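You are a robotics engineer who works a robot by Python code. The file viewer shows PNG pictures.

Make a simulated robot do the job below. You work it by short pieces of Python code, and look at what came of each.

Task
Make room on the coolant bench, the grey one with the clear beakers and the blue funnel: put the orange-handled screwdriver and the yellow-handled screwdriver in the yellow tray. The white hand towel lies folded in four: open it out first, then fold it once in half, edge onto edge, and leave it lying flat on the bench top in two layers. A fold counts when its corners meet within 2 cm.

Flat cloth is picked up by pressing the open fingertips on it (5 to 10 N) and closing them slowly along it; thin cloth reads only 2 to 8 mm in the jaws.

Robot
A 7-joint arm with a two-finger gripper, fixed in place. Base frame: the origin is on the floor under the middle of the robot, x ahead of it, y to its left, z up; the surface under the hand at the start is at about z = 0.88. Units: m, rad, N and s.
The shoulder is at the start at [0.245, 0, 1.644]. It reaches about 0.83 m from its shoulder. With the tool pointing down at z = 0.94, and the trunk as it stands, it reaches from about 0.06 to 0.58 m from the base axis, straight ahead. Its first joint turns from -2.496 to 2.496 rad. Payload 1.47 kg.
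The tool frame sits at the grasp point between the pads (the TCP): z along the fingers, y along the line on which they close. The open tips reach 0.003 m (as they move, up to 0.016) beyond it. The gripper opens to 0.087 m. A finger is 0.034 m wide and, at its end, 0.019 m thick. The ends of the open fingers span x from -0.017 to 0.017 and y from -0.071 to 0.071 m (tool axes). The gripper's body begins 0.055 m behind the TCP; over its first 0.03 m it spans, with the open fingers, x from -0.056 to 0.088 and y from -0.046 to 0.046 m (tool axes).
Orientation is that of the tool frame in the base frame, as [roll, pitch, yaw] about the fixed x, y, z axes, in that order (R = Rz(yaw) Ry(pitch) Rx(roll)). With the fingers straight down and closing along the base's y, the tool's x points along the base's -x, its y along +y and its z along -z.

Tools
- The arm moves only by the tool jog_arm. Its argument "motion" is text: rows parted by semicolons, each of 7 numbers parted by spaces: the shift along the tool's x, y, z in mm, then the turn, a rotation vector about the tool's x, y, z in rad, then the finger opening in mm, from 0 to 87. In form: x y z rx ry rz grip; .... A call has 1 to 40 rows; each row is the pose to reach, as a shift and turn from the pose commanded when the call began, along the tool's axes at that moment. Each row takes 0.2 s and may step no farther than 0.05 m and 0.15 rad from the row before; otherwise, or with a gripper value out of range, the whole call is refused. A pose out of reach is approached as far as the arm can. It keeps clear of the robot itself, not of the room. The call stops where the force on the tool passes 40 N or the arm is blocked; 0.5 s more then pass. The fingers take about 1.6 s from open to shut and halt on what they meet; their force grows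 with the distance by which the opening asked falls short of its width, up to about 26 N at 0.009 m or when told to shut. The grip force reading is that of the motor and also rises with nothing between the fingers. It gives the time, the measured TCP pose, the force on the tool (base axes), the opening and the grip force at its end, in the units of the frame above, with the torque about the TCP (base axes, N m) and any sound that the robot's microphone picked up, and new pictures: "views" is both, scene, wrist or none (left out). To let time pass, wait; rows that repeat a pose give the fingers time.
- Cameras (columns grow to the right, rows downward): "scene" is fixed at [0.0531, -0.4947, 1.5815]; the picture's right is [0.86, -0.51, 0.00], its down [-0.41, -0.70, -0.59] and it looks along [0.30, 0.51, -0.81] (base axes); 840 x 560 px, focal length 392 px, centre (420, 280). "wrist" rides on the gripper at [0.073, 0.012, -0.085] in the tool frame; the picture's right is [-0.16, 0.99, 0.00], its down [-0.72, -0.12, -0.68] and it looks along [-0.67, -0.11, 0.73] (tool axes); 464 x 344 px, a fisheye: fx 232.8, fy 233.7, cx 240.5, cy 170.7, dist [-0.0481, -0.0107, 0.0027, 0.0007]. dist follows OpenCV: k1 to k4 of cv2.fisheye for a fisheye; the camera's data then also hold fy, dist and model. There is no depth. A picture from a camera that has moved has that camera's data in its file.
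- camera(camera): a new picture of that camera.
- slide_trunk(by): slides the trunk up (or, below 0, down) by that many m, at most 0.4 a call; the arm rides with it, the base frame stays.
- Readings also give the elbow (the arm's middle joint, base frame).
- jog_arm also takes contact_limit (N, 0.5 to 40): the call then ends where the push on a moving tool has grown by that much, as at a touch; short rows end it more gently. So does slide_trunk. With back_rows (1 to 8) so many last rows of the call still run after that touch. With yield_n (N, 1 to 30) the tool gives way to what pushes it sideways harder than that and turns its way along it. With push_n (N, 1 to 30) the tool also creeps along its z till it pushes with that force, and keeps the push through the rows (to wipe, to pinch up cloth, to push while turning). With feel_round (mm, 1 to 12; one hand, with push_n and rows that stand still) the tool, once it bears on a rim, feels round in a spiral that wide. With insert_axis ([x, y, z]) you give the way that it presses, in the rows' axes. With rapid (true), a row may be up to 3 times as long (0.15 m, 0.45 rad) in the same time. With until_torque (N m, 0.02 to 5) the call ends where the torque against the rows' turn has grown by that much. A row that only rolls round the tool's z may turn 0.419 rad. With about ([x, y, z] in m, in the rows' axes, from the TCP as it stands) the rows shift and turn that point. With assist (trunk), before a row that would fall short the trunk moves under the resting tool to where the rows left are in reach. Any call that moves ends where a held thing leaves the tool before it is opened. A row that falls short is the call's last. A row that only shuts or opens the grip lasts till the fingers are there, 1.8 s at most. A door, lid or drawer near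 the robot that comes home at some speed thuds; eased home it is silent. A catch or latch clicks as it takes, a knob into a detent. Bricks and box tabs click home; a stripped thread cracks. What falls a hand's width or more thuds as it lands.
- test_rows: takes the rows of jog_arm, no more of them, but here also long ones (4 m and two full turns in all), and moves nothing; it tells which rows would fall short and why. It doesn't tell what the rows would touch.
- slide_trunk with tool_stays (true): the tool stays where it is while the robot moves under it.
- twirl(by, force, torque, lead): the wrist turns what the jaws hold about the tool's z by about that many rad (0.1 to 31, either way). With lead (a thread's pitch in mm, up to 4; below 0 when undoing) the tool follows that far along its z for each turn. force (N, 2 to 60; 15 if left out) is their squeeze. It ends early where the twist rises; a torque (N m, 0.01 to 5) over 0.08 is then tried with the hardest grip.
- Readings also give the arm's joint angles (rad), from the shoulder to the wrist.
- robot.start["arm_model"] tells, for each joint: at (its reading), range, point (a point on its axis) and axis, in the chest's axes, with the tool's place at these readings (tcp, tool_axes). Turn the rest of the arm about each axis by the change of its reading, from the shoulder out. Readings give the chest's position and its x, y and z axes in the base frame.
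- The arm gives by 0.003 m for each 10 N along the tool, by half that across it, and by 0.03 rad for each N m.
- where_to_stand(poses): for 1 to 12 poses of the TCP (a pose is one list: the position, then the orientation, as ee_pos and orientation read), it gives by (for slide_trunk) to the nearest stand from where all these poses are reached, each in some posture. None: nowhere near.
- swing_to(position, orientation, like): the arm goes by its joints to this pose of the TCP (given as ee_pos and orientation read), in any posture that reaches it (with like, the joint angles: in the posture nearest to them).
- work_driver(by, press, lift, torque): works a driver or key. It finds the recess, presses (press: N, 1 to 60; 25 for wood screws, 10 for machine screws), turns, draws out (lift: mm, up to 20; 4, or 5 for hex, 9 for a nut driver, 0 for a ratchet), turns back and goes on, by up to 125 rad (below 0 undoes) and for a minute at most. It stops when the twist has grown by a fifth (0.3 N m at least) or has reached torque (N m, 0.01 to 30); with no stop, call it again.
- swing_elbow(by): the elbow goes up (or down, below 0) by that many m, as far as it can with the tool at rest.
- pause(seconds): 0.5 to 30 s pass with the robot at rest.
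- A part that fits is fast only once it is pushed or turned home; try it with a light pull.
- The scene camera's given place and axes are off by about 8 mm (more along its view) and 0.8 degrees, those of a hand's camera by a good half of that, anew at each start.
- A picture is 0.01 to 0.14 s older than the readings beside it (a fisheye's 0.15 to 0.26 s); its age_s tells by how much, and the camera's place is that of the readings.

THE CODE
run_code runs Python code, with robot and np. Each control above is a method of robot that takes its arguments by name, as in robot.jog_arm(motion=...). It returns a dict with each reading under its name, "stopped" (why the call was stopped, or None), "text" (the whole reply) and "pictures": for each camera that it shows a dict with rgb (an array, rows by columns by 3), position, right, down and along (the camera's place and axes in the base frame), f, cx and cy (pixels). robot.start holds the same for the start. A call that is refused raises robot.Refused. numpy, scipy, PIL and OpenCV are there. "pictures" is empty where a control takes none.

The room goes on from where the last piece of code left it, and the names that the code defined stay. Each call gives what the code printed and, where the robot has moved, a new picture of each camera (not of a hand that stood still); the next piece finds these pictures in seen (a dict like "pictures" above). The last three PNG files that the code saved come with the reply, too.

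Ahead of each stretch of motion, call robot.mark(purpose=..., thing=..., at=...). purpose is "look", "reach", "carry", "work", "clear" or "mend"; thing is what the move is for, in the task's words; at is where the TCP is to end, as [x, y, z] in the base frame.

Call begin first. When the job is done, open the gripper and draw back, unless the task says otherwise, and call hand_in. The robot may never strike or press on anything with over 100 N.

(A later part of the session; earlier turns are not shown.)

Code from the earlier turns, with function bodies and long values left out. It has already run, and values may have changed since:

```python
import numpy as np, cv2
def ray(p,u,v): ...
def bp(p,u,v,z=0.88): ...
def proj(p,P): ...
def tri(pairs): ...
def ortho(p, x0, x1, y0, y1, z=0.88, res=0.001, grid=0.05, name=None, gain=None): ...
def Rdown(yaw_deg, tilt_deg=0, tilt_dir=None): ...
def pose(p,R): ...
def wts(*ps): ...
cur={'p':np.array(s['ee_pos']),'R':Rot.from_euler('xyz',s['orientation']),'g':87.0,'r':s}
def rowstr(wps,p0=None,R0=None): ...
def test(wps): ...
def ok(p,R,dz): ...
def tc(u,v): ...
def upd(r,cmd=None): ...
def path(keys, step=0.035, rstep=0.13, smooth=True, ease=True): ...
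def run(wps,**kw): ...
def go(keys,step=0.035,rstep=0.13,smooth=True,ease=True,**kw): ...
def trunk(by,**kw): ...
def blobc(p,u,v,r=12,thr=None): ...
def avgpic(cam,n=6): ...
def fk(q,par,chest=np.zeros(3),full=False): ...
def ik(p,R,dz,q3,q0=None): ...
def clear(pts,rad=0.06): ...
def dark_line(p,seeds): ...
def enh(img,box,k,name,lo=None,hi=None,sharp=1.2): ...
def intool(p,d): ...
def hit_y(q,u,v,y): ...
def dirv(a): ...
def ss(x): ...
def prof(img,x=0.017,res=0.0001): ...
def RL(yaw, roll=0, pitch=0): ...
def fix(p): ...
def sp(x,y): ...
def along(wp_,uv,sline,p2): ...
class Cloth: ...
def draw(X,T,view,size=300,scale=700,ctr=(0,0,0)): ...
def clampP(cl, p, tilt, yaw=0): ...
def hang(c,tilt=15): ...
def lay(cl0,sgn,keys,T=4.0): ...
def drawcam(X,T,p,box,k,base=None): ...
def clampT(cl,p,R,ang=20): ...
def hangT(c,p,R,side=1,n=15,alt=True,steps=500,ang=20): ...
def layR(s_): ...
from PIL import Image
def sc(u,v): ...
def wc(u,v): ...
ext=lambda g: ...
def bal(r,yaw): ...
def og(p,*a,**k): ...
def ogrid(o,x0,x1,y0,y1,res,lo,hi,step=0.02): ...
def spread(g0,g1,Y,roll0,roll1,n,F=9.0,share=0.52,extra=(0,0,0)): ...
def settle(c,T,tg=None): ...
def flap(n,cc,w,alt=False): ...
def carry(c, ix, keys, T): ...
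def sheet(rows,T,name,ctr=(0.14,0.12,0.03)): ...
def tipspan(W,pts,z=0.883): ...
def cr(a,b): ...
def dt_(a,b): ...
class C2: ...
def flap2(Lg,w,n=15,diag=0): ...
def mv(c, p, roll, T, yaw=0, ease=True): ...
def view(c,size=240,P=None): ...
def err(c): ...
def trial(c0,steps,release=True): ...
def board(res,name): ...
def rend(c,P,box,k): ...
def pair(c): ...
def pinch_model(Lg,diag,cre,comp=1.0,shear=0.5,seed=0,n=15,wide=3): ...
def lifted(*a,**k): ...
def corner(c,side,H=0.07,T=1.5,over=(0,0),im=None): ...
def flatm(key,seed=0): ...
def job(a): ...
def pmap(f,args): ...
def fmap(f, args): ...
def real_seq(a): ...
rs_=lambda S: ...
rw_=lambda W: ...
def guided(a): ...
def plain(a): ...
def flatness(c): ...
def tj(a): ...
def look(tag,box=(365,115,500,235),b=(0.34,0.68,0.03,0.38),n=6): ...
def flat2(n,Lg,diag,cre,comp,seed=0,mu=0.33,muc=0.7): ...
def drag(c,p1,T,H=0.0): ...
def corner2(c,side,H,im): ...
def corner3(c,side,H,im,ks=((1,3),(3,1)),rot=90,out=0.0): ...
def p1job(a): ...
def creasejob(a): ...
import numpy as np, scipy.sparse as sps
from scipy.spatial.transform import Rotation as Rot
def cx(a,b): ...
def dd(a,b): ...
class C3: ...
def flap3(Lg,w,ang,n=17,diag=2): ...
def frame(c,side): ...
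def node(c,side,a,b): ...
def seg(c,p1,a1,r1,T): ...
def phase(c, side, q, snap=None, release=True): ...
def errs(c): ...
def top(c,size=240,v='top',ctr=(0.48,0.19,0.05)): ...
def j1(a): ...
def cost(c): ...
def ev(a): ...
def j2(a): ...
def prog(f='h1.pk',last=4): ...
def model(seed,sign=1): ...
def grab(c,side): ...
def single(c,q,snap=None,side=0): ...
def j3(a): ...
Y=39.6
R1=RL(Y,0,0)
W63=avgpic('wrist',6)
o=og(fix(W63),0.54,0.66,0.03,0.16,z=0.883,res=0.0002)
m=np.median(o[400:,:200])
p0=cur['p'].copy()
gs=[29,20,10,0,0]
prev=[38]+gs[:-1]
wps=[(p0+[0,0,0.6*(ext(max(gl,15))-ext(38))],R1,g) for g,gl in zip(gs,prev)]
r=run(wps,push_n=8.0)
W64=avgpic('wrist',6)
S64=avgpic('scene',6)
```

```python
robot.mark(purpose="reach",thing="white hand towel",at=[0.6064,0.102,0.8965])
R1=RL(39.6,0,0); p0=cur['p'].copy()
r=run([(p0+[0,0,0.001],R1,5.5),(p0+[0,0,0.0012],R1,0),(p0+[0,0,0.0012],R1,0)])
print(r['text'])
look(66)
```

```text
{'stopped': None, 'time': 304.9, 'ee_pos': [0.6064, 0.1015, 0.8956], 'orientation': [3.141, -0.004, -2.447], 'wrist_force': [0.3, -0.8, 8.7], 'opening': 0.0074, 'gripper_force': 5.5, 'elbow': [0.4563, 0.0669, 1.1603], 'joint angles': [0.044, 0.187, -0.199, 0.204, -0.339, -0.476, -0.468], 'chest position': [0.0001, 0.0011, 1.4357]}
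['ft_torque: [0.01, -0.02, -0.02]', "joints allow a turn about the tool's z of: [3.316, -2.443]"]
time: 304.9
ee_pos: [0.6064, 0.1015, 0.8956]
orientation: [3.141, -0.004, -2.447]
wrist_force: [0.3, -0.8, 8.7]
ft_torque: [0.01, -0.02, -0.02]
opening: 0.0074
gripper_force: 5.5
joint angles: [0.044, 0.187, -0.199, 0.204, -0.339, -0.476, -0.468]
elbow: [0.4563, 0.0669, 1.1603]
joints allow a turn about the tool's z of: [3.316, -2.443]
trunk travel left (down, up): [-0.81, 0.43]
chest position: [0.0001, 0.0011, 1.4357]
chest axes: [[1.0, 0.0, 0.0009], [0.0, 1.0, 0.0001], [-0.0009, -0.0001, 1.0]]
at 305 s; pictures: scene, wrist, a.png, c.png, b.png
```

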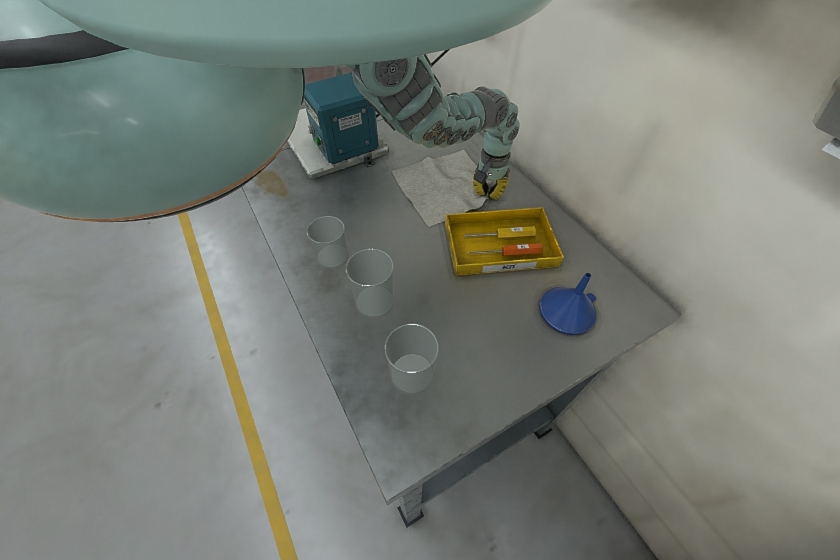

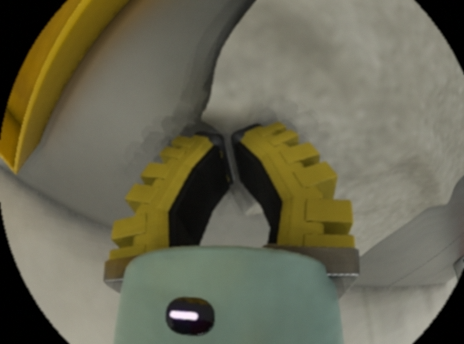

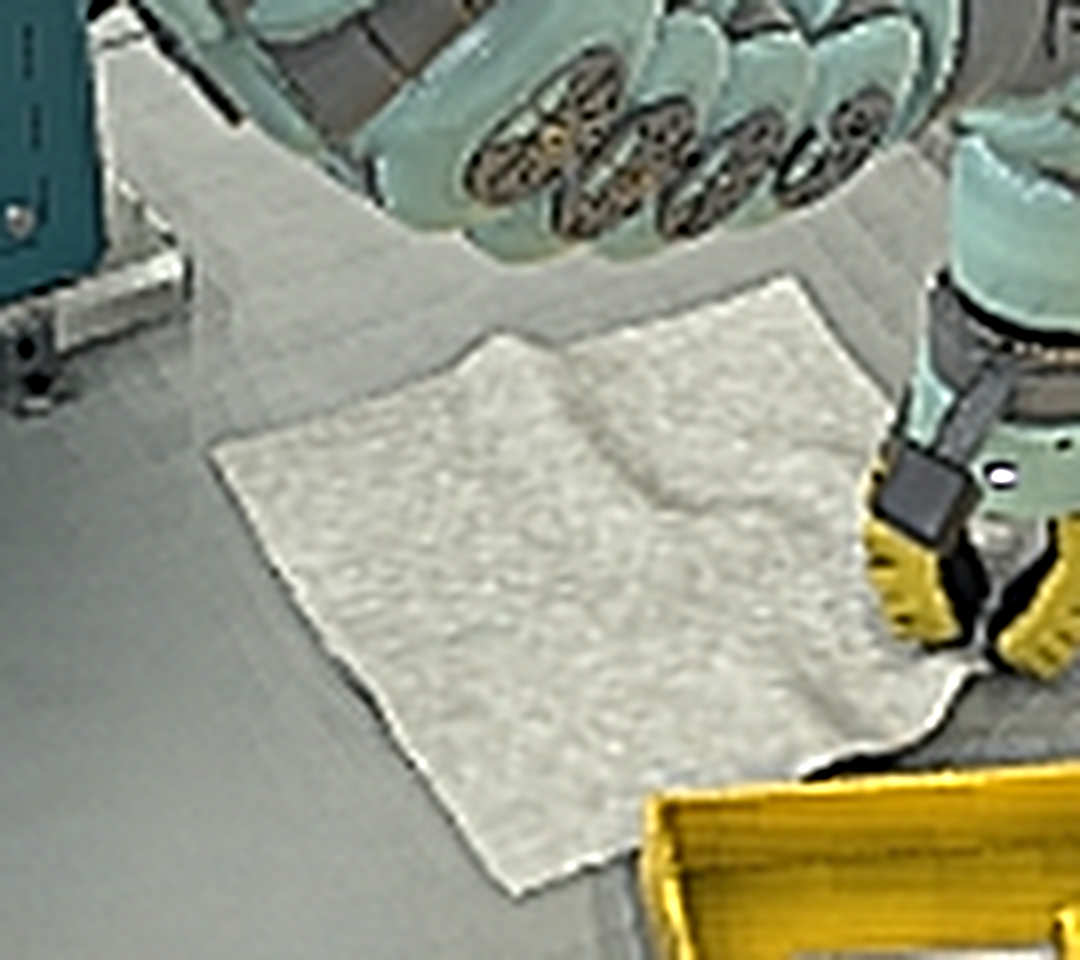

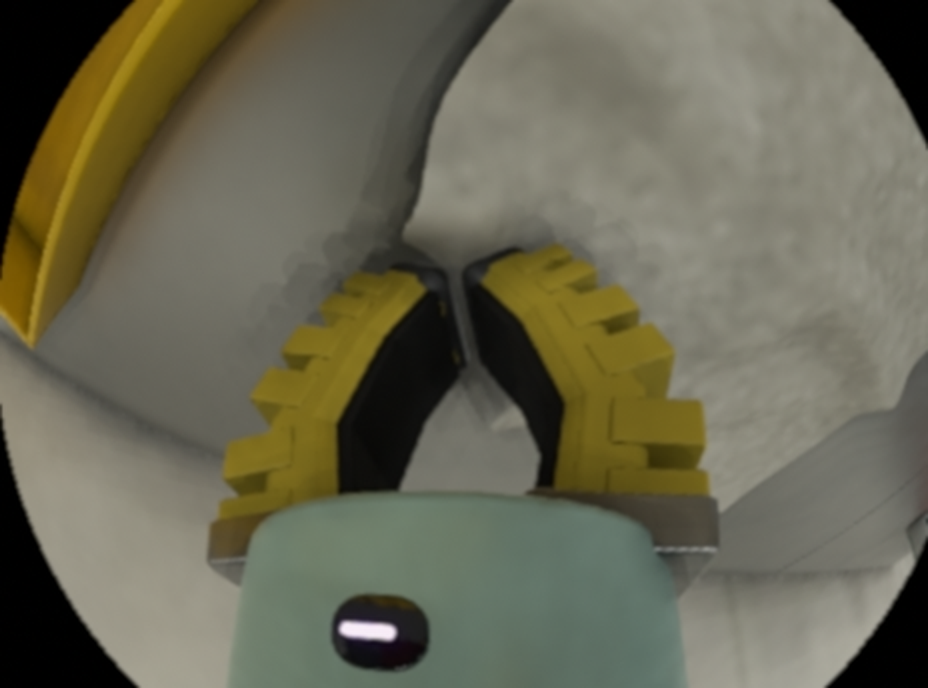

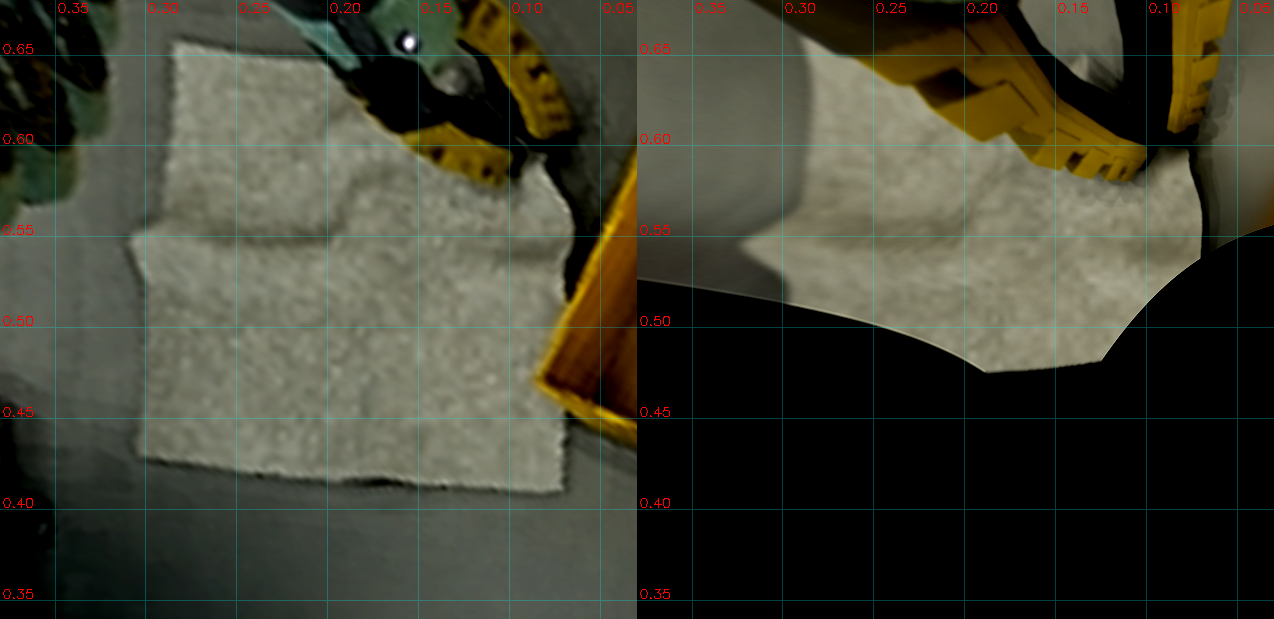

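```python
for nm,S,W,s,w in [('near65',S65,W65,(975,675),(403,215)),('near66',S66,W66,(985,665),(403,233)),('far66',S66,W66,(1000,530),(495,427)),('far65',S65,W65,(1000,535),(485,428))]:
    X,e=tri([(S,365+s[0]/8-0.5,115+s[1]/8-0.5),(fix(W),w[0]/2-0.25,w[1]/2-0.25)])
    print(nm,X.round(4),e)
enh(W66['rgb'],(180,100,290,230),8,'a.png')
enh(W65['rgb'],(180,100,290,230),8,'b.png')
enh(S66['rgb'],(470,170,510,210),24,'c.png')
```

```text
near65 [0.5887 0.0762 0.8872] [array([ 0.6, -0.3]), array([ 2.4, -2.7])]
near66 [0.592  0.0764 0.8895] [array([ 0.4, -0.2]), array([ 1.7, -2. ])]
far66 [0.6268 0.1197 0.9003] [array([ 0.1, -0.8]), array([-1.1, -3.5])]
far65 [0.6213 0.1136 0.9063] [array([ 0.1, -1.2]), array([-1.9, -5.6])]
at 305 s; pictures: a.png, b.png, c.png
```

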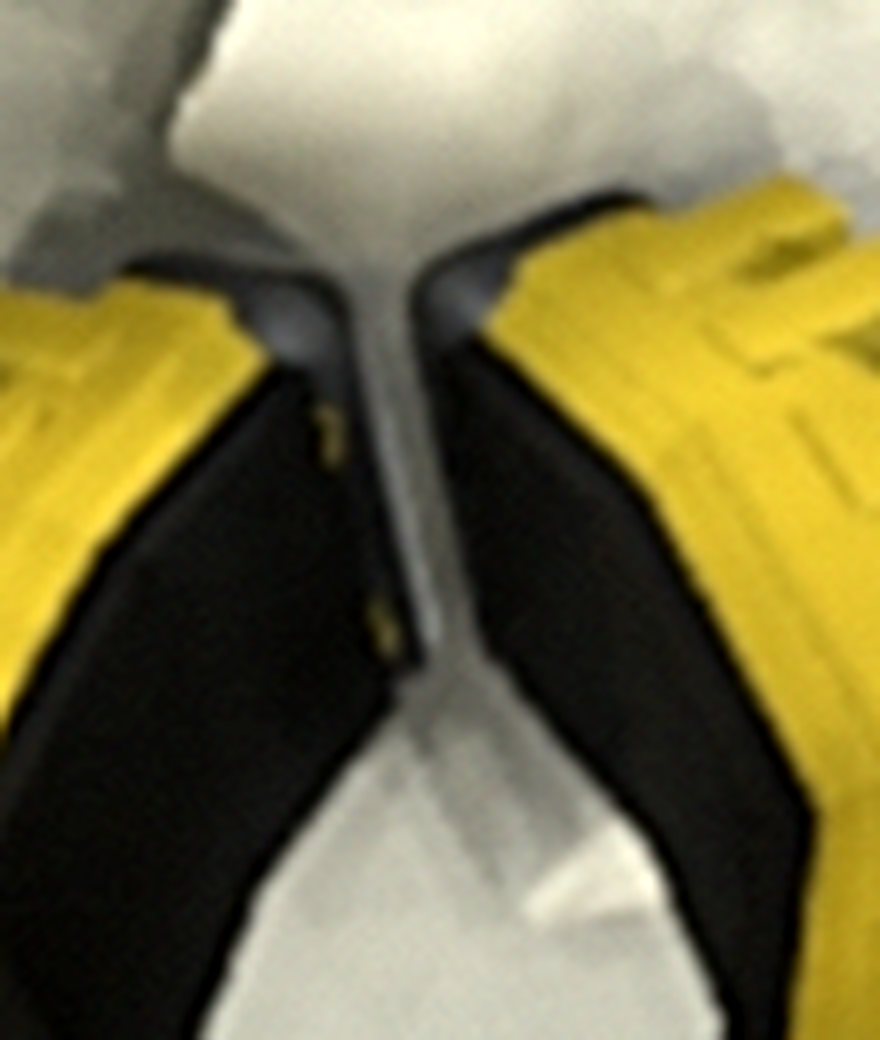

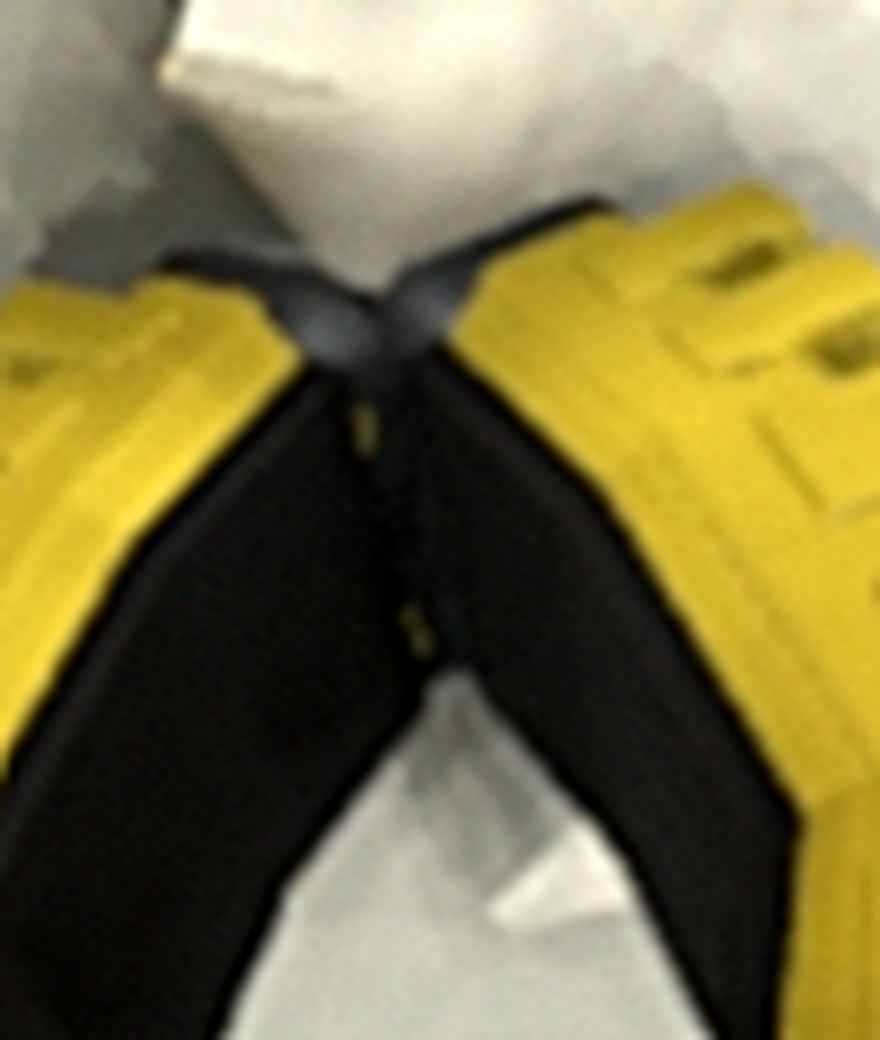

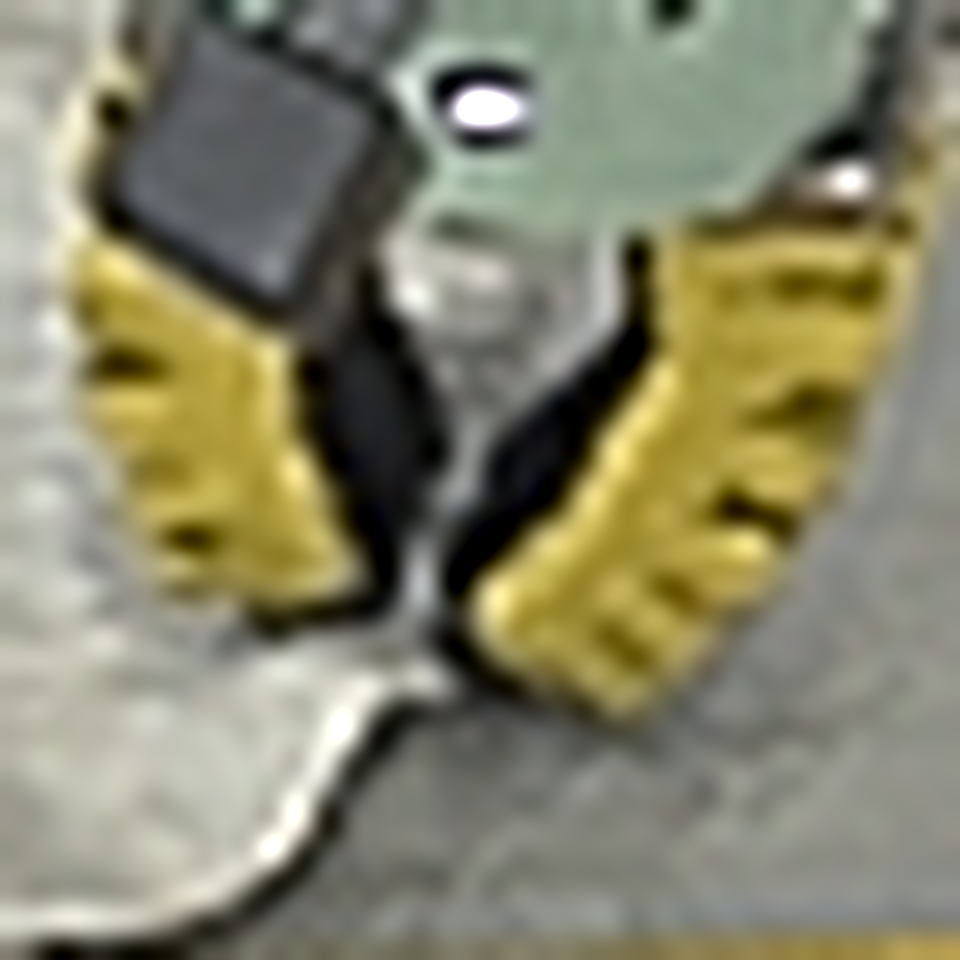

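```python
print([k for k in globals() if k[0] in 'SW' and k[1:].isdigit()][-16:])
ims=[]
for t in (62,63,64):
    k='W%d'%t
    if k in globals():
        W=globals()[k]; print(k,W['position'])
        ims.append(ortho(fix(W),0.52,0.70,0.02,0.20,z=0.883,res=0.0004,grid=0.02,gain=(60,200)))
Image.fromarray(np.hstack(ims)).save('a.png')
ims=[np.array(Image.fromarray(globals()['W%d'%t]['rgb']).resize((696,516),Image.LANCZOS)) for t in (62,63) if 'W%d'%t in globals()]
Image.fromarray(np.hstack(ims)).save('b.png')
```

```text
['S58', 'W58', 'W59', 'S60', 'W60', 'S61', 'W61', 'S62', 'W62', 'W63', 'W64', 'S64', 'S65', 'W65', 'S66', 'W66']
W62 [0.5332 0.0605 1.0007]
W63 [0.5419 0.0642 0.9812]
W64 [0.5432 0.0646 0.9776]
at 305 s; pictures: a.png, b.png
```

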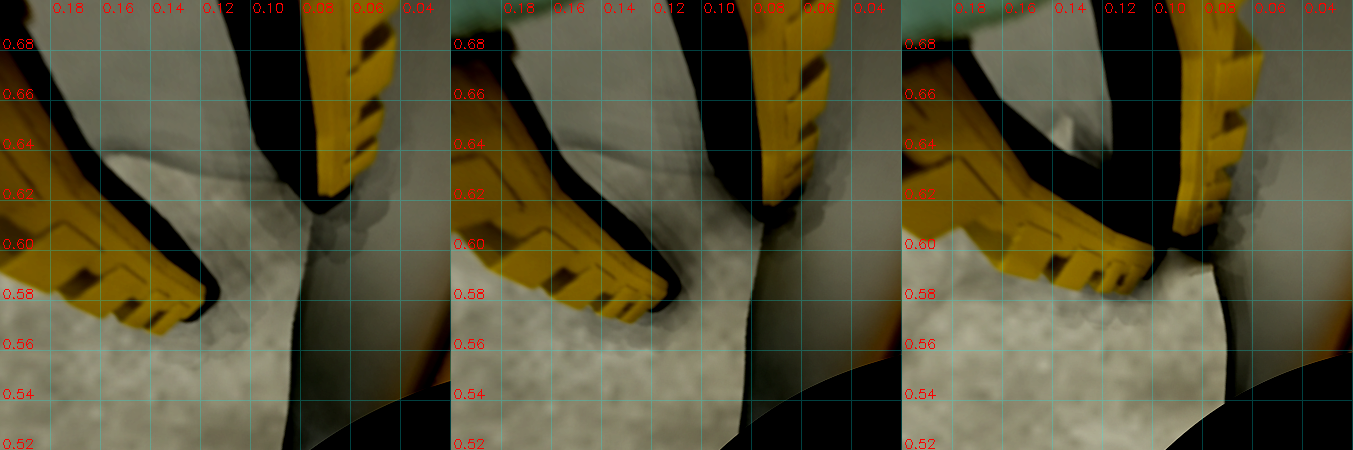

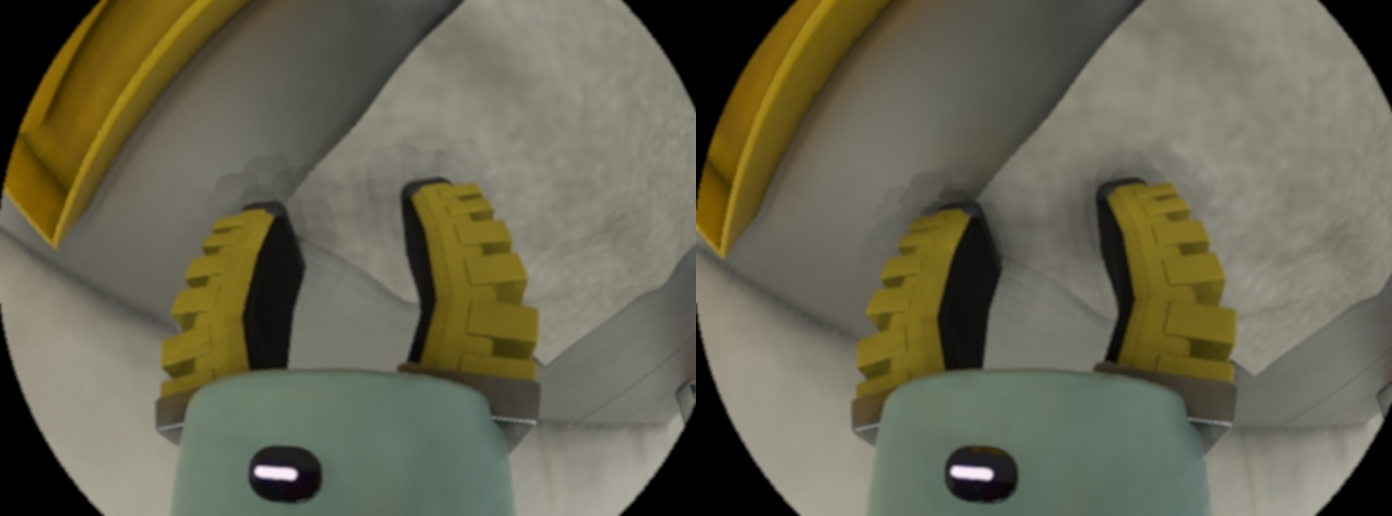

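```python
robot.mark(purpose="mend",thing="white hand towel",at=[0.597,0.113,0.897])
r=spread(7.4,37,39.6,0,0,3,F=7.5)
print(bal(r,39.6))
look(67)
enh(W67['rgb'],(140,70,340,240),5,'c.png')
```

```text
{'stopped': None, 'time': 306.6, 'ee_pos': [0.5965, 0.113, 0.8965], 'orientation': [-3.135, 0.004, -2.45], 'wrist_force': [2.0, -2.3, 11.9], 'opening': 0.0387, 'gripper_force': 3.5, 'elbow': [0.4461, 0.0764, 1.1526], 'joint angles': [0.014, 0.169, -0.209, 0.227, -0.368, -0.487, -0.454], 'chest position': [0.0001, -0.0006, 1.4346]}
['ft_torque: [-0.1, -0.03, -0.01]', "joints allow a turn about the tool's z of: [3.316, -2.618]"]
(11.9, np.float64(-0.008081852434457111))
at 307 s; pictures: scene, wrist, a.png, b.png, c.png
```

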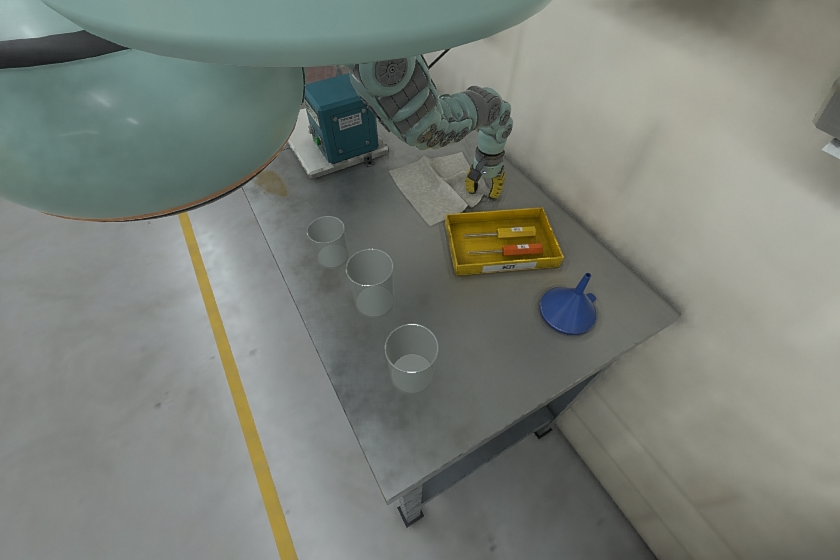

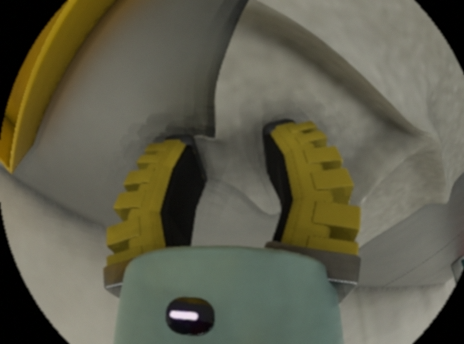

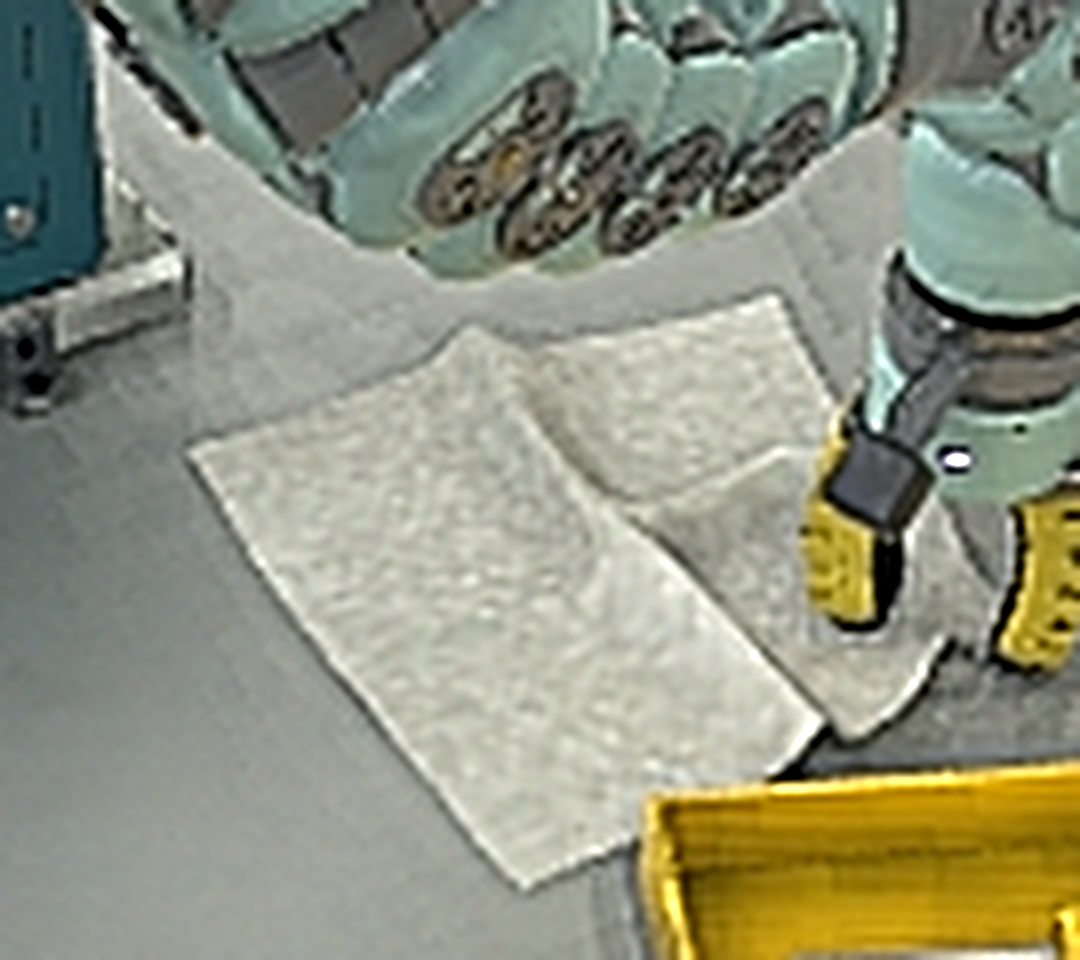

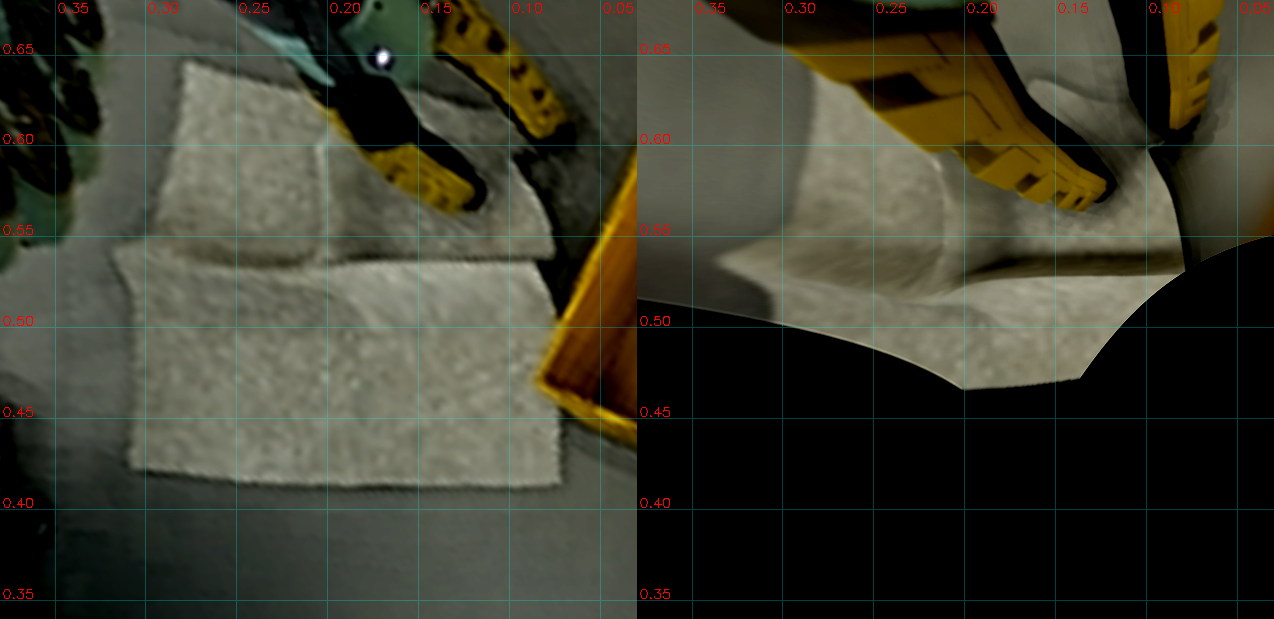

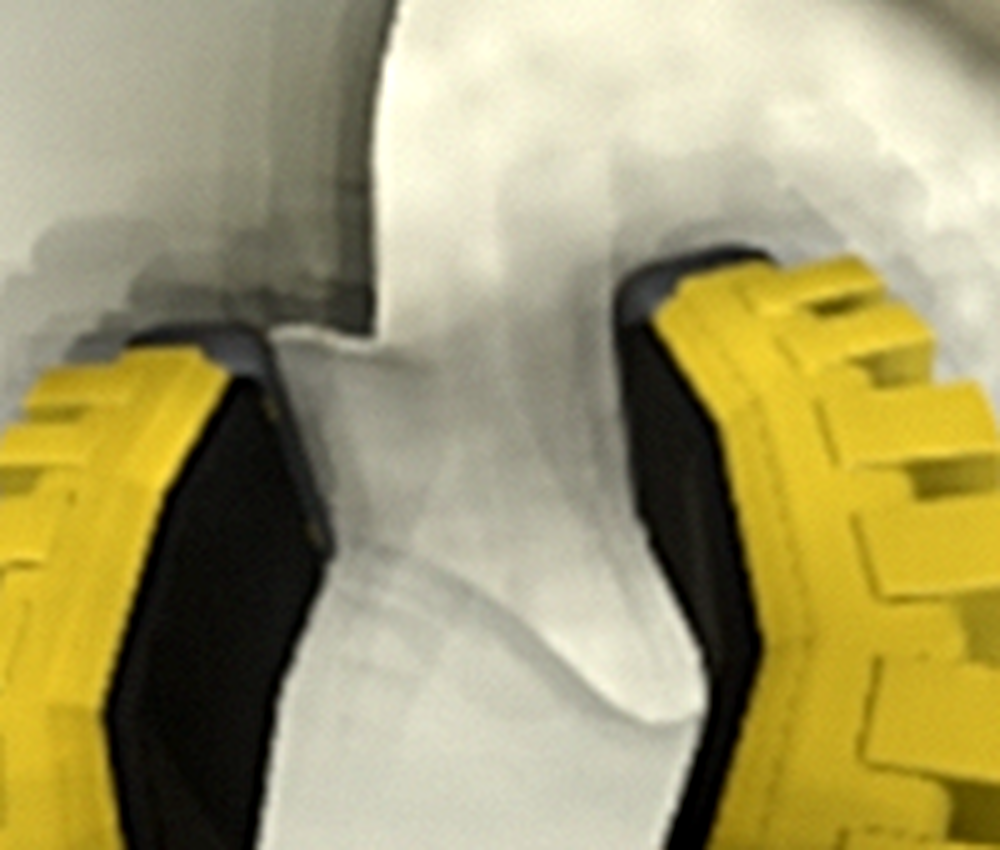

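```python
Y=39.6; o=dirv(Y+90); p0=cur['p'].copy()
pt=p0+o*0.008; pt[2]=0.913
robot.mark(purpose="reach",thing="white hand towel",at=list(pt))
r=run([(p0+[0,0,0.008],R1,38),(p0+o*0.002+[0,0,0.0165],R1,38),(pt,R1,33)])
look(68)
enh(W68['rgb'],(140,70,340,240),5,'c.png')
```

```text
{'stopped': None, 'time': 308.0, 'ee_pos': [0.5884, 0.12, 0.9082], 'orientation': [3.135, -0.012, -2.448], 'wrist_force': [0.0, 0.0, -0.6], 'opening': 0.0342, 'gripper_force': 4.1, 'elbow': [0.4363, 0.0825, 1.1573], 'joint angles': [-0.014, 0.157, -0.22, 0.258, -0.389, -0.52, -0.459], 'chest position': [-0.0002, 0.0002, 1.4359]}
['ft_torque: [0.0, 0.01, 0.01]', "joints allow a turn about the tool's z of: [3.491, -2.618]"]
at 308 s; pictures: scene, wrist, a.png, b.png, c.png
```

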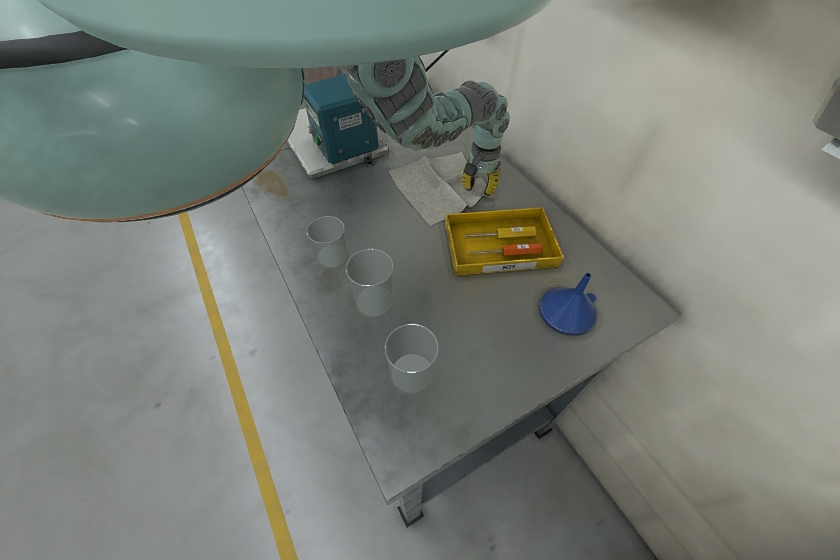

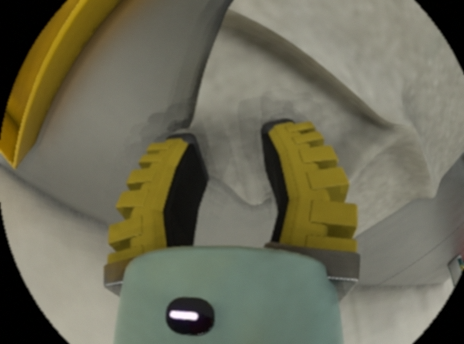

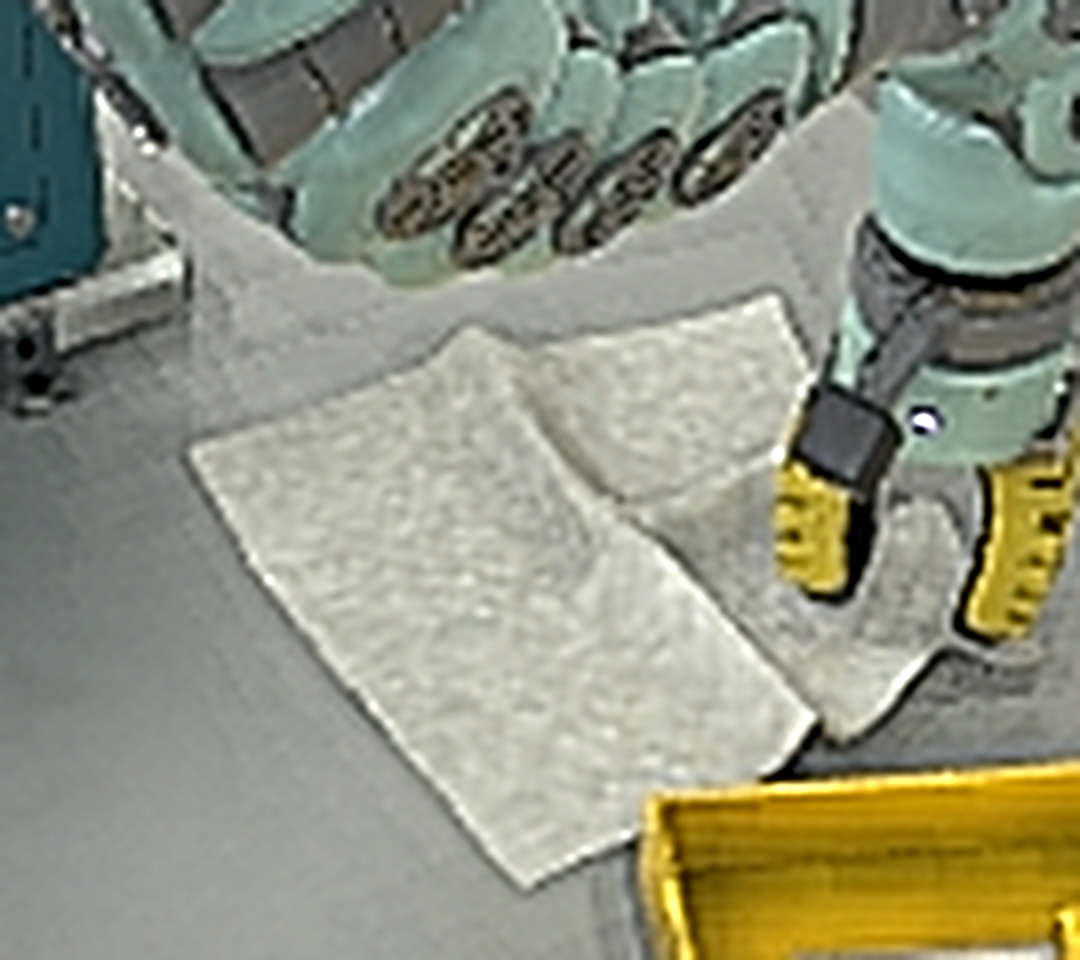

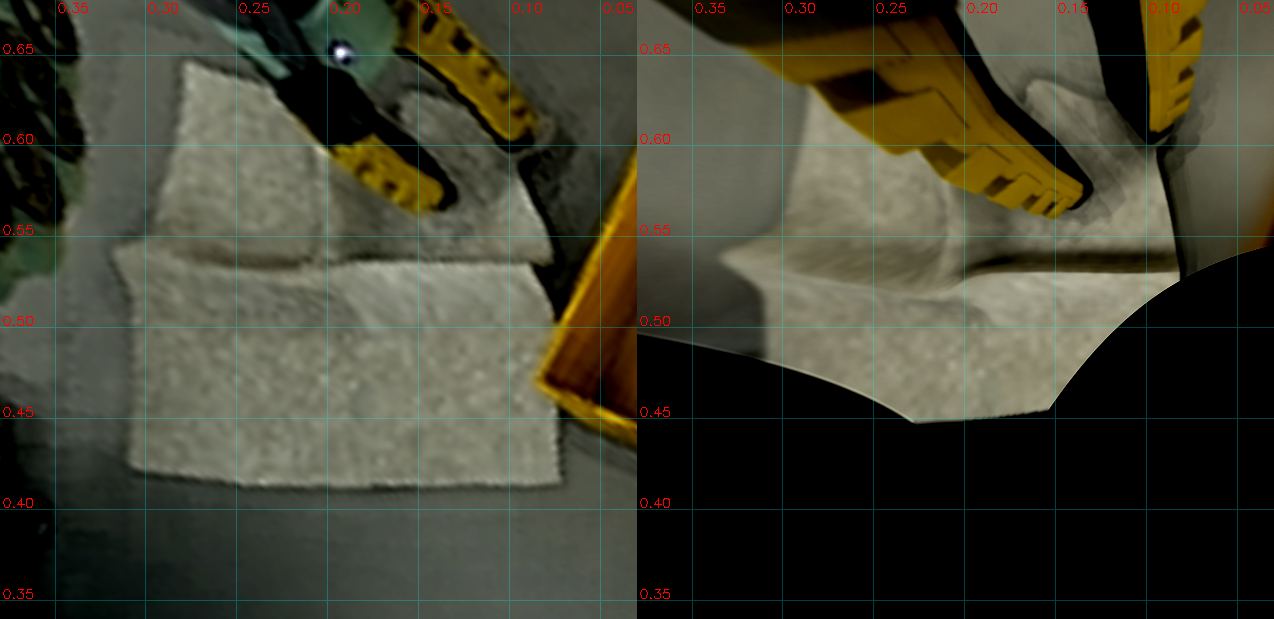

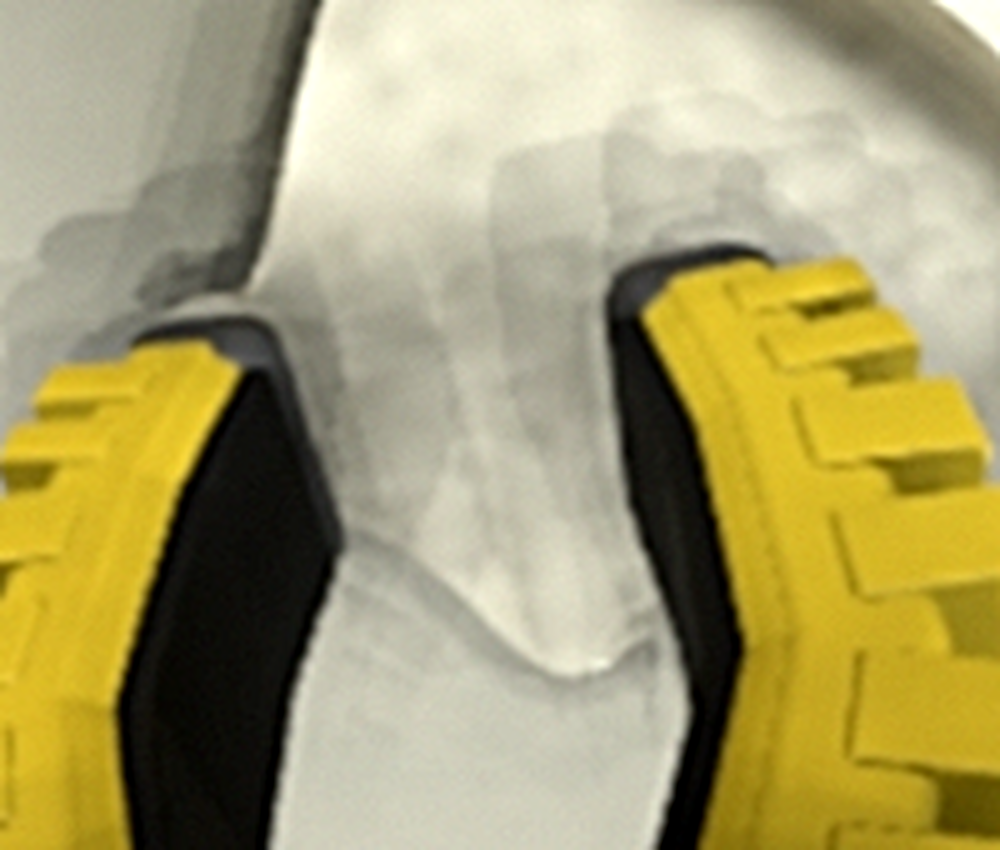

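```python
S=avgpic('scene',12)
enh(S['rgb'],(465,170,505,210),24,'a.png')
o1=ortho(S,0.55,0.66,0.05,0.17,z=0.883,res=0.0002,grid=0.02,gain=(60,200)); o2=ortho(fix(W68),0.55,0.66,0.05,0.17,z=0.883,res=0.0002,grid=0.02,gain=(60,200))
def dr(im,P,col):
    cv2.circle(im,(int((0.17-P[1])/0.0002),int((0.66-P[0])/0.0002)),4,col,-1)
for im in (o1,o2):
    for s in (-1,1):
        for a in (-0.017,0,0.017): dr(im,cur['p']+o*s*0.031+dirv(Y)*a,(255,0,0))
Image.fromarray(np.hstack([o1,o2])).save('b.png')
```

```text
at 308 s; pictures: a.png, b.png
```

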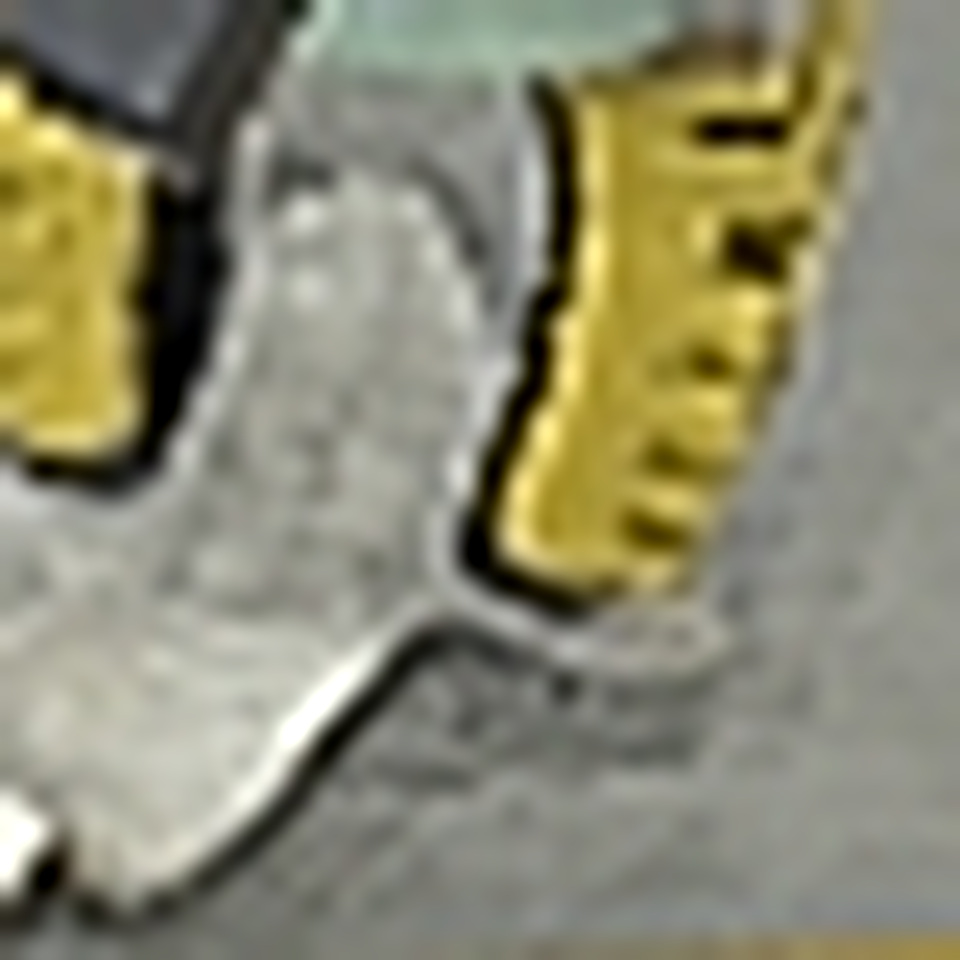

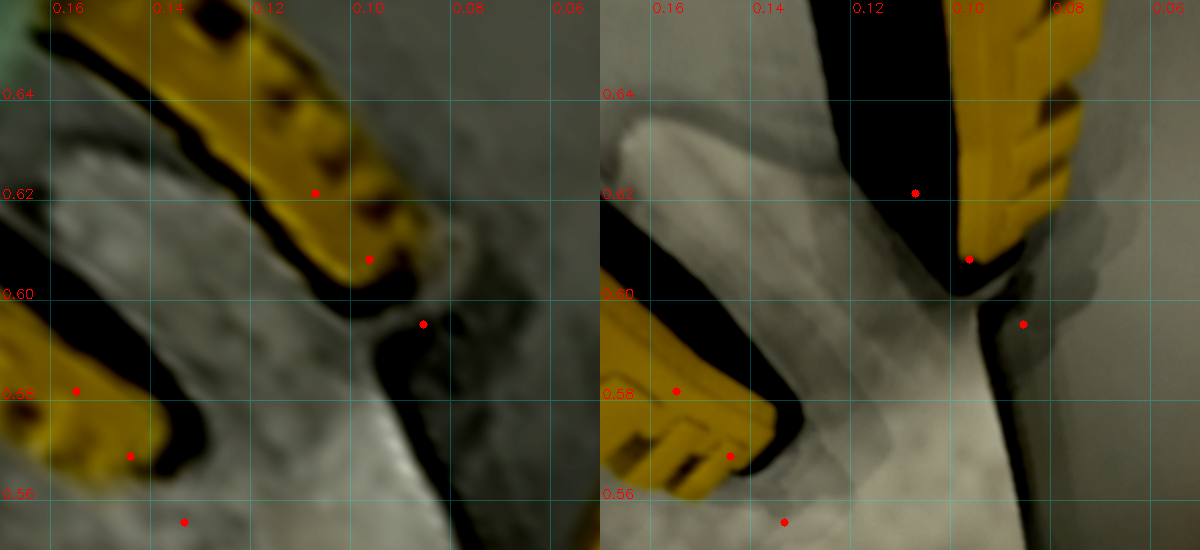

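```python
def meas(r): return np.array(r['ee_pos']),Rot.from_euler('xyz',r['orientation'])
def rollof(r,yaw):
    p,R=meas(r); z=R.apply([0,0,1]); return np.degrees(z@dirv(yaw+90)),np.degrees(z@dirv(yaw))
print(cur['p'],rollof(cur['r'],Y))
```

```text
[0.5884 0.12   0.9082] (np.float64(0.3760482611869135), np.float64(-0.6884383755527924))
at 308 s; pictures: none, as the robot has not moved
```

```python
p0=cur['p'].copy()
robot.mark(purpose="reach",thing="white hand towel",at=[p0[0],p0[1],0.897])
r=run([(np.r_[p0[:2],0.903],R1,33),(np.r_[p0[:2],0.8995],R1,33)])
p0=cur['p'].copy()
r=run([(p0,R1,33)]*5,push_n=8.5)
print(bal(r,Y),rollof(r,Y))
look(69)
enh(W69['rgb'],(140,70,340,240),5,'c.png')
```

```text
{'stopped': None, 'time': 308.8, 'ee_pos': [0.5884, 0.1199, 0.8999], 'orientation': [-3.14, -0.001, -2.448], 'wrist_force': [-0.3, 0.3, 0.4], 'opening': 0.0342, 'gripper_force': 4.7, 'elbow': [0.4357, 0.0859, 1.1544], 'joint angles': [-0.005, 0.159, -0.215, 0.243, -0.38, -0.499, -0.449], 'chest position': [-0.0002, 0.0002, 1.4359]}
['ft_torque: [0.0, 0.02, -0.02]', "joints allow a turn about the tool's z of: [3.316, -2.618]"]
{'stopped': None, 'time': 309.9, 'ee_pos': [0.5902, 0.1194, 0.8964], 'orientation': [-3.138, 0.001, -2.448], 'wrist_force': [-1.6, -0.9, 9.1], 'opening': 0.0344, 'gripper_force': 5.3, 'elbow': [0.4371, 0.0848, 1.1541], 'joint angles': [-0.003, 0.162, -0.215, 0.236, -0.379, -0.492, -0.442], 'chest position': [0.0002, 0.0002, 1.4359]}
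['mean force: [-1.19, -0.74, 6.76]', 'ft_torque: [-0.04, 0.02, -0.01]', "joints allow a turn about the tool's z of: [3.316, -2.618]"]
(9.1, np.float64(-0.00198593955121514)) (np.float64(-0.2057029005564718), np.float64(0.05779795405685485))
at 310 s; pictures: scene, wrist, a.png, b.png, c.png
```

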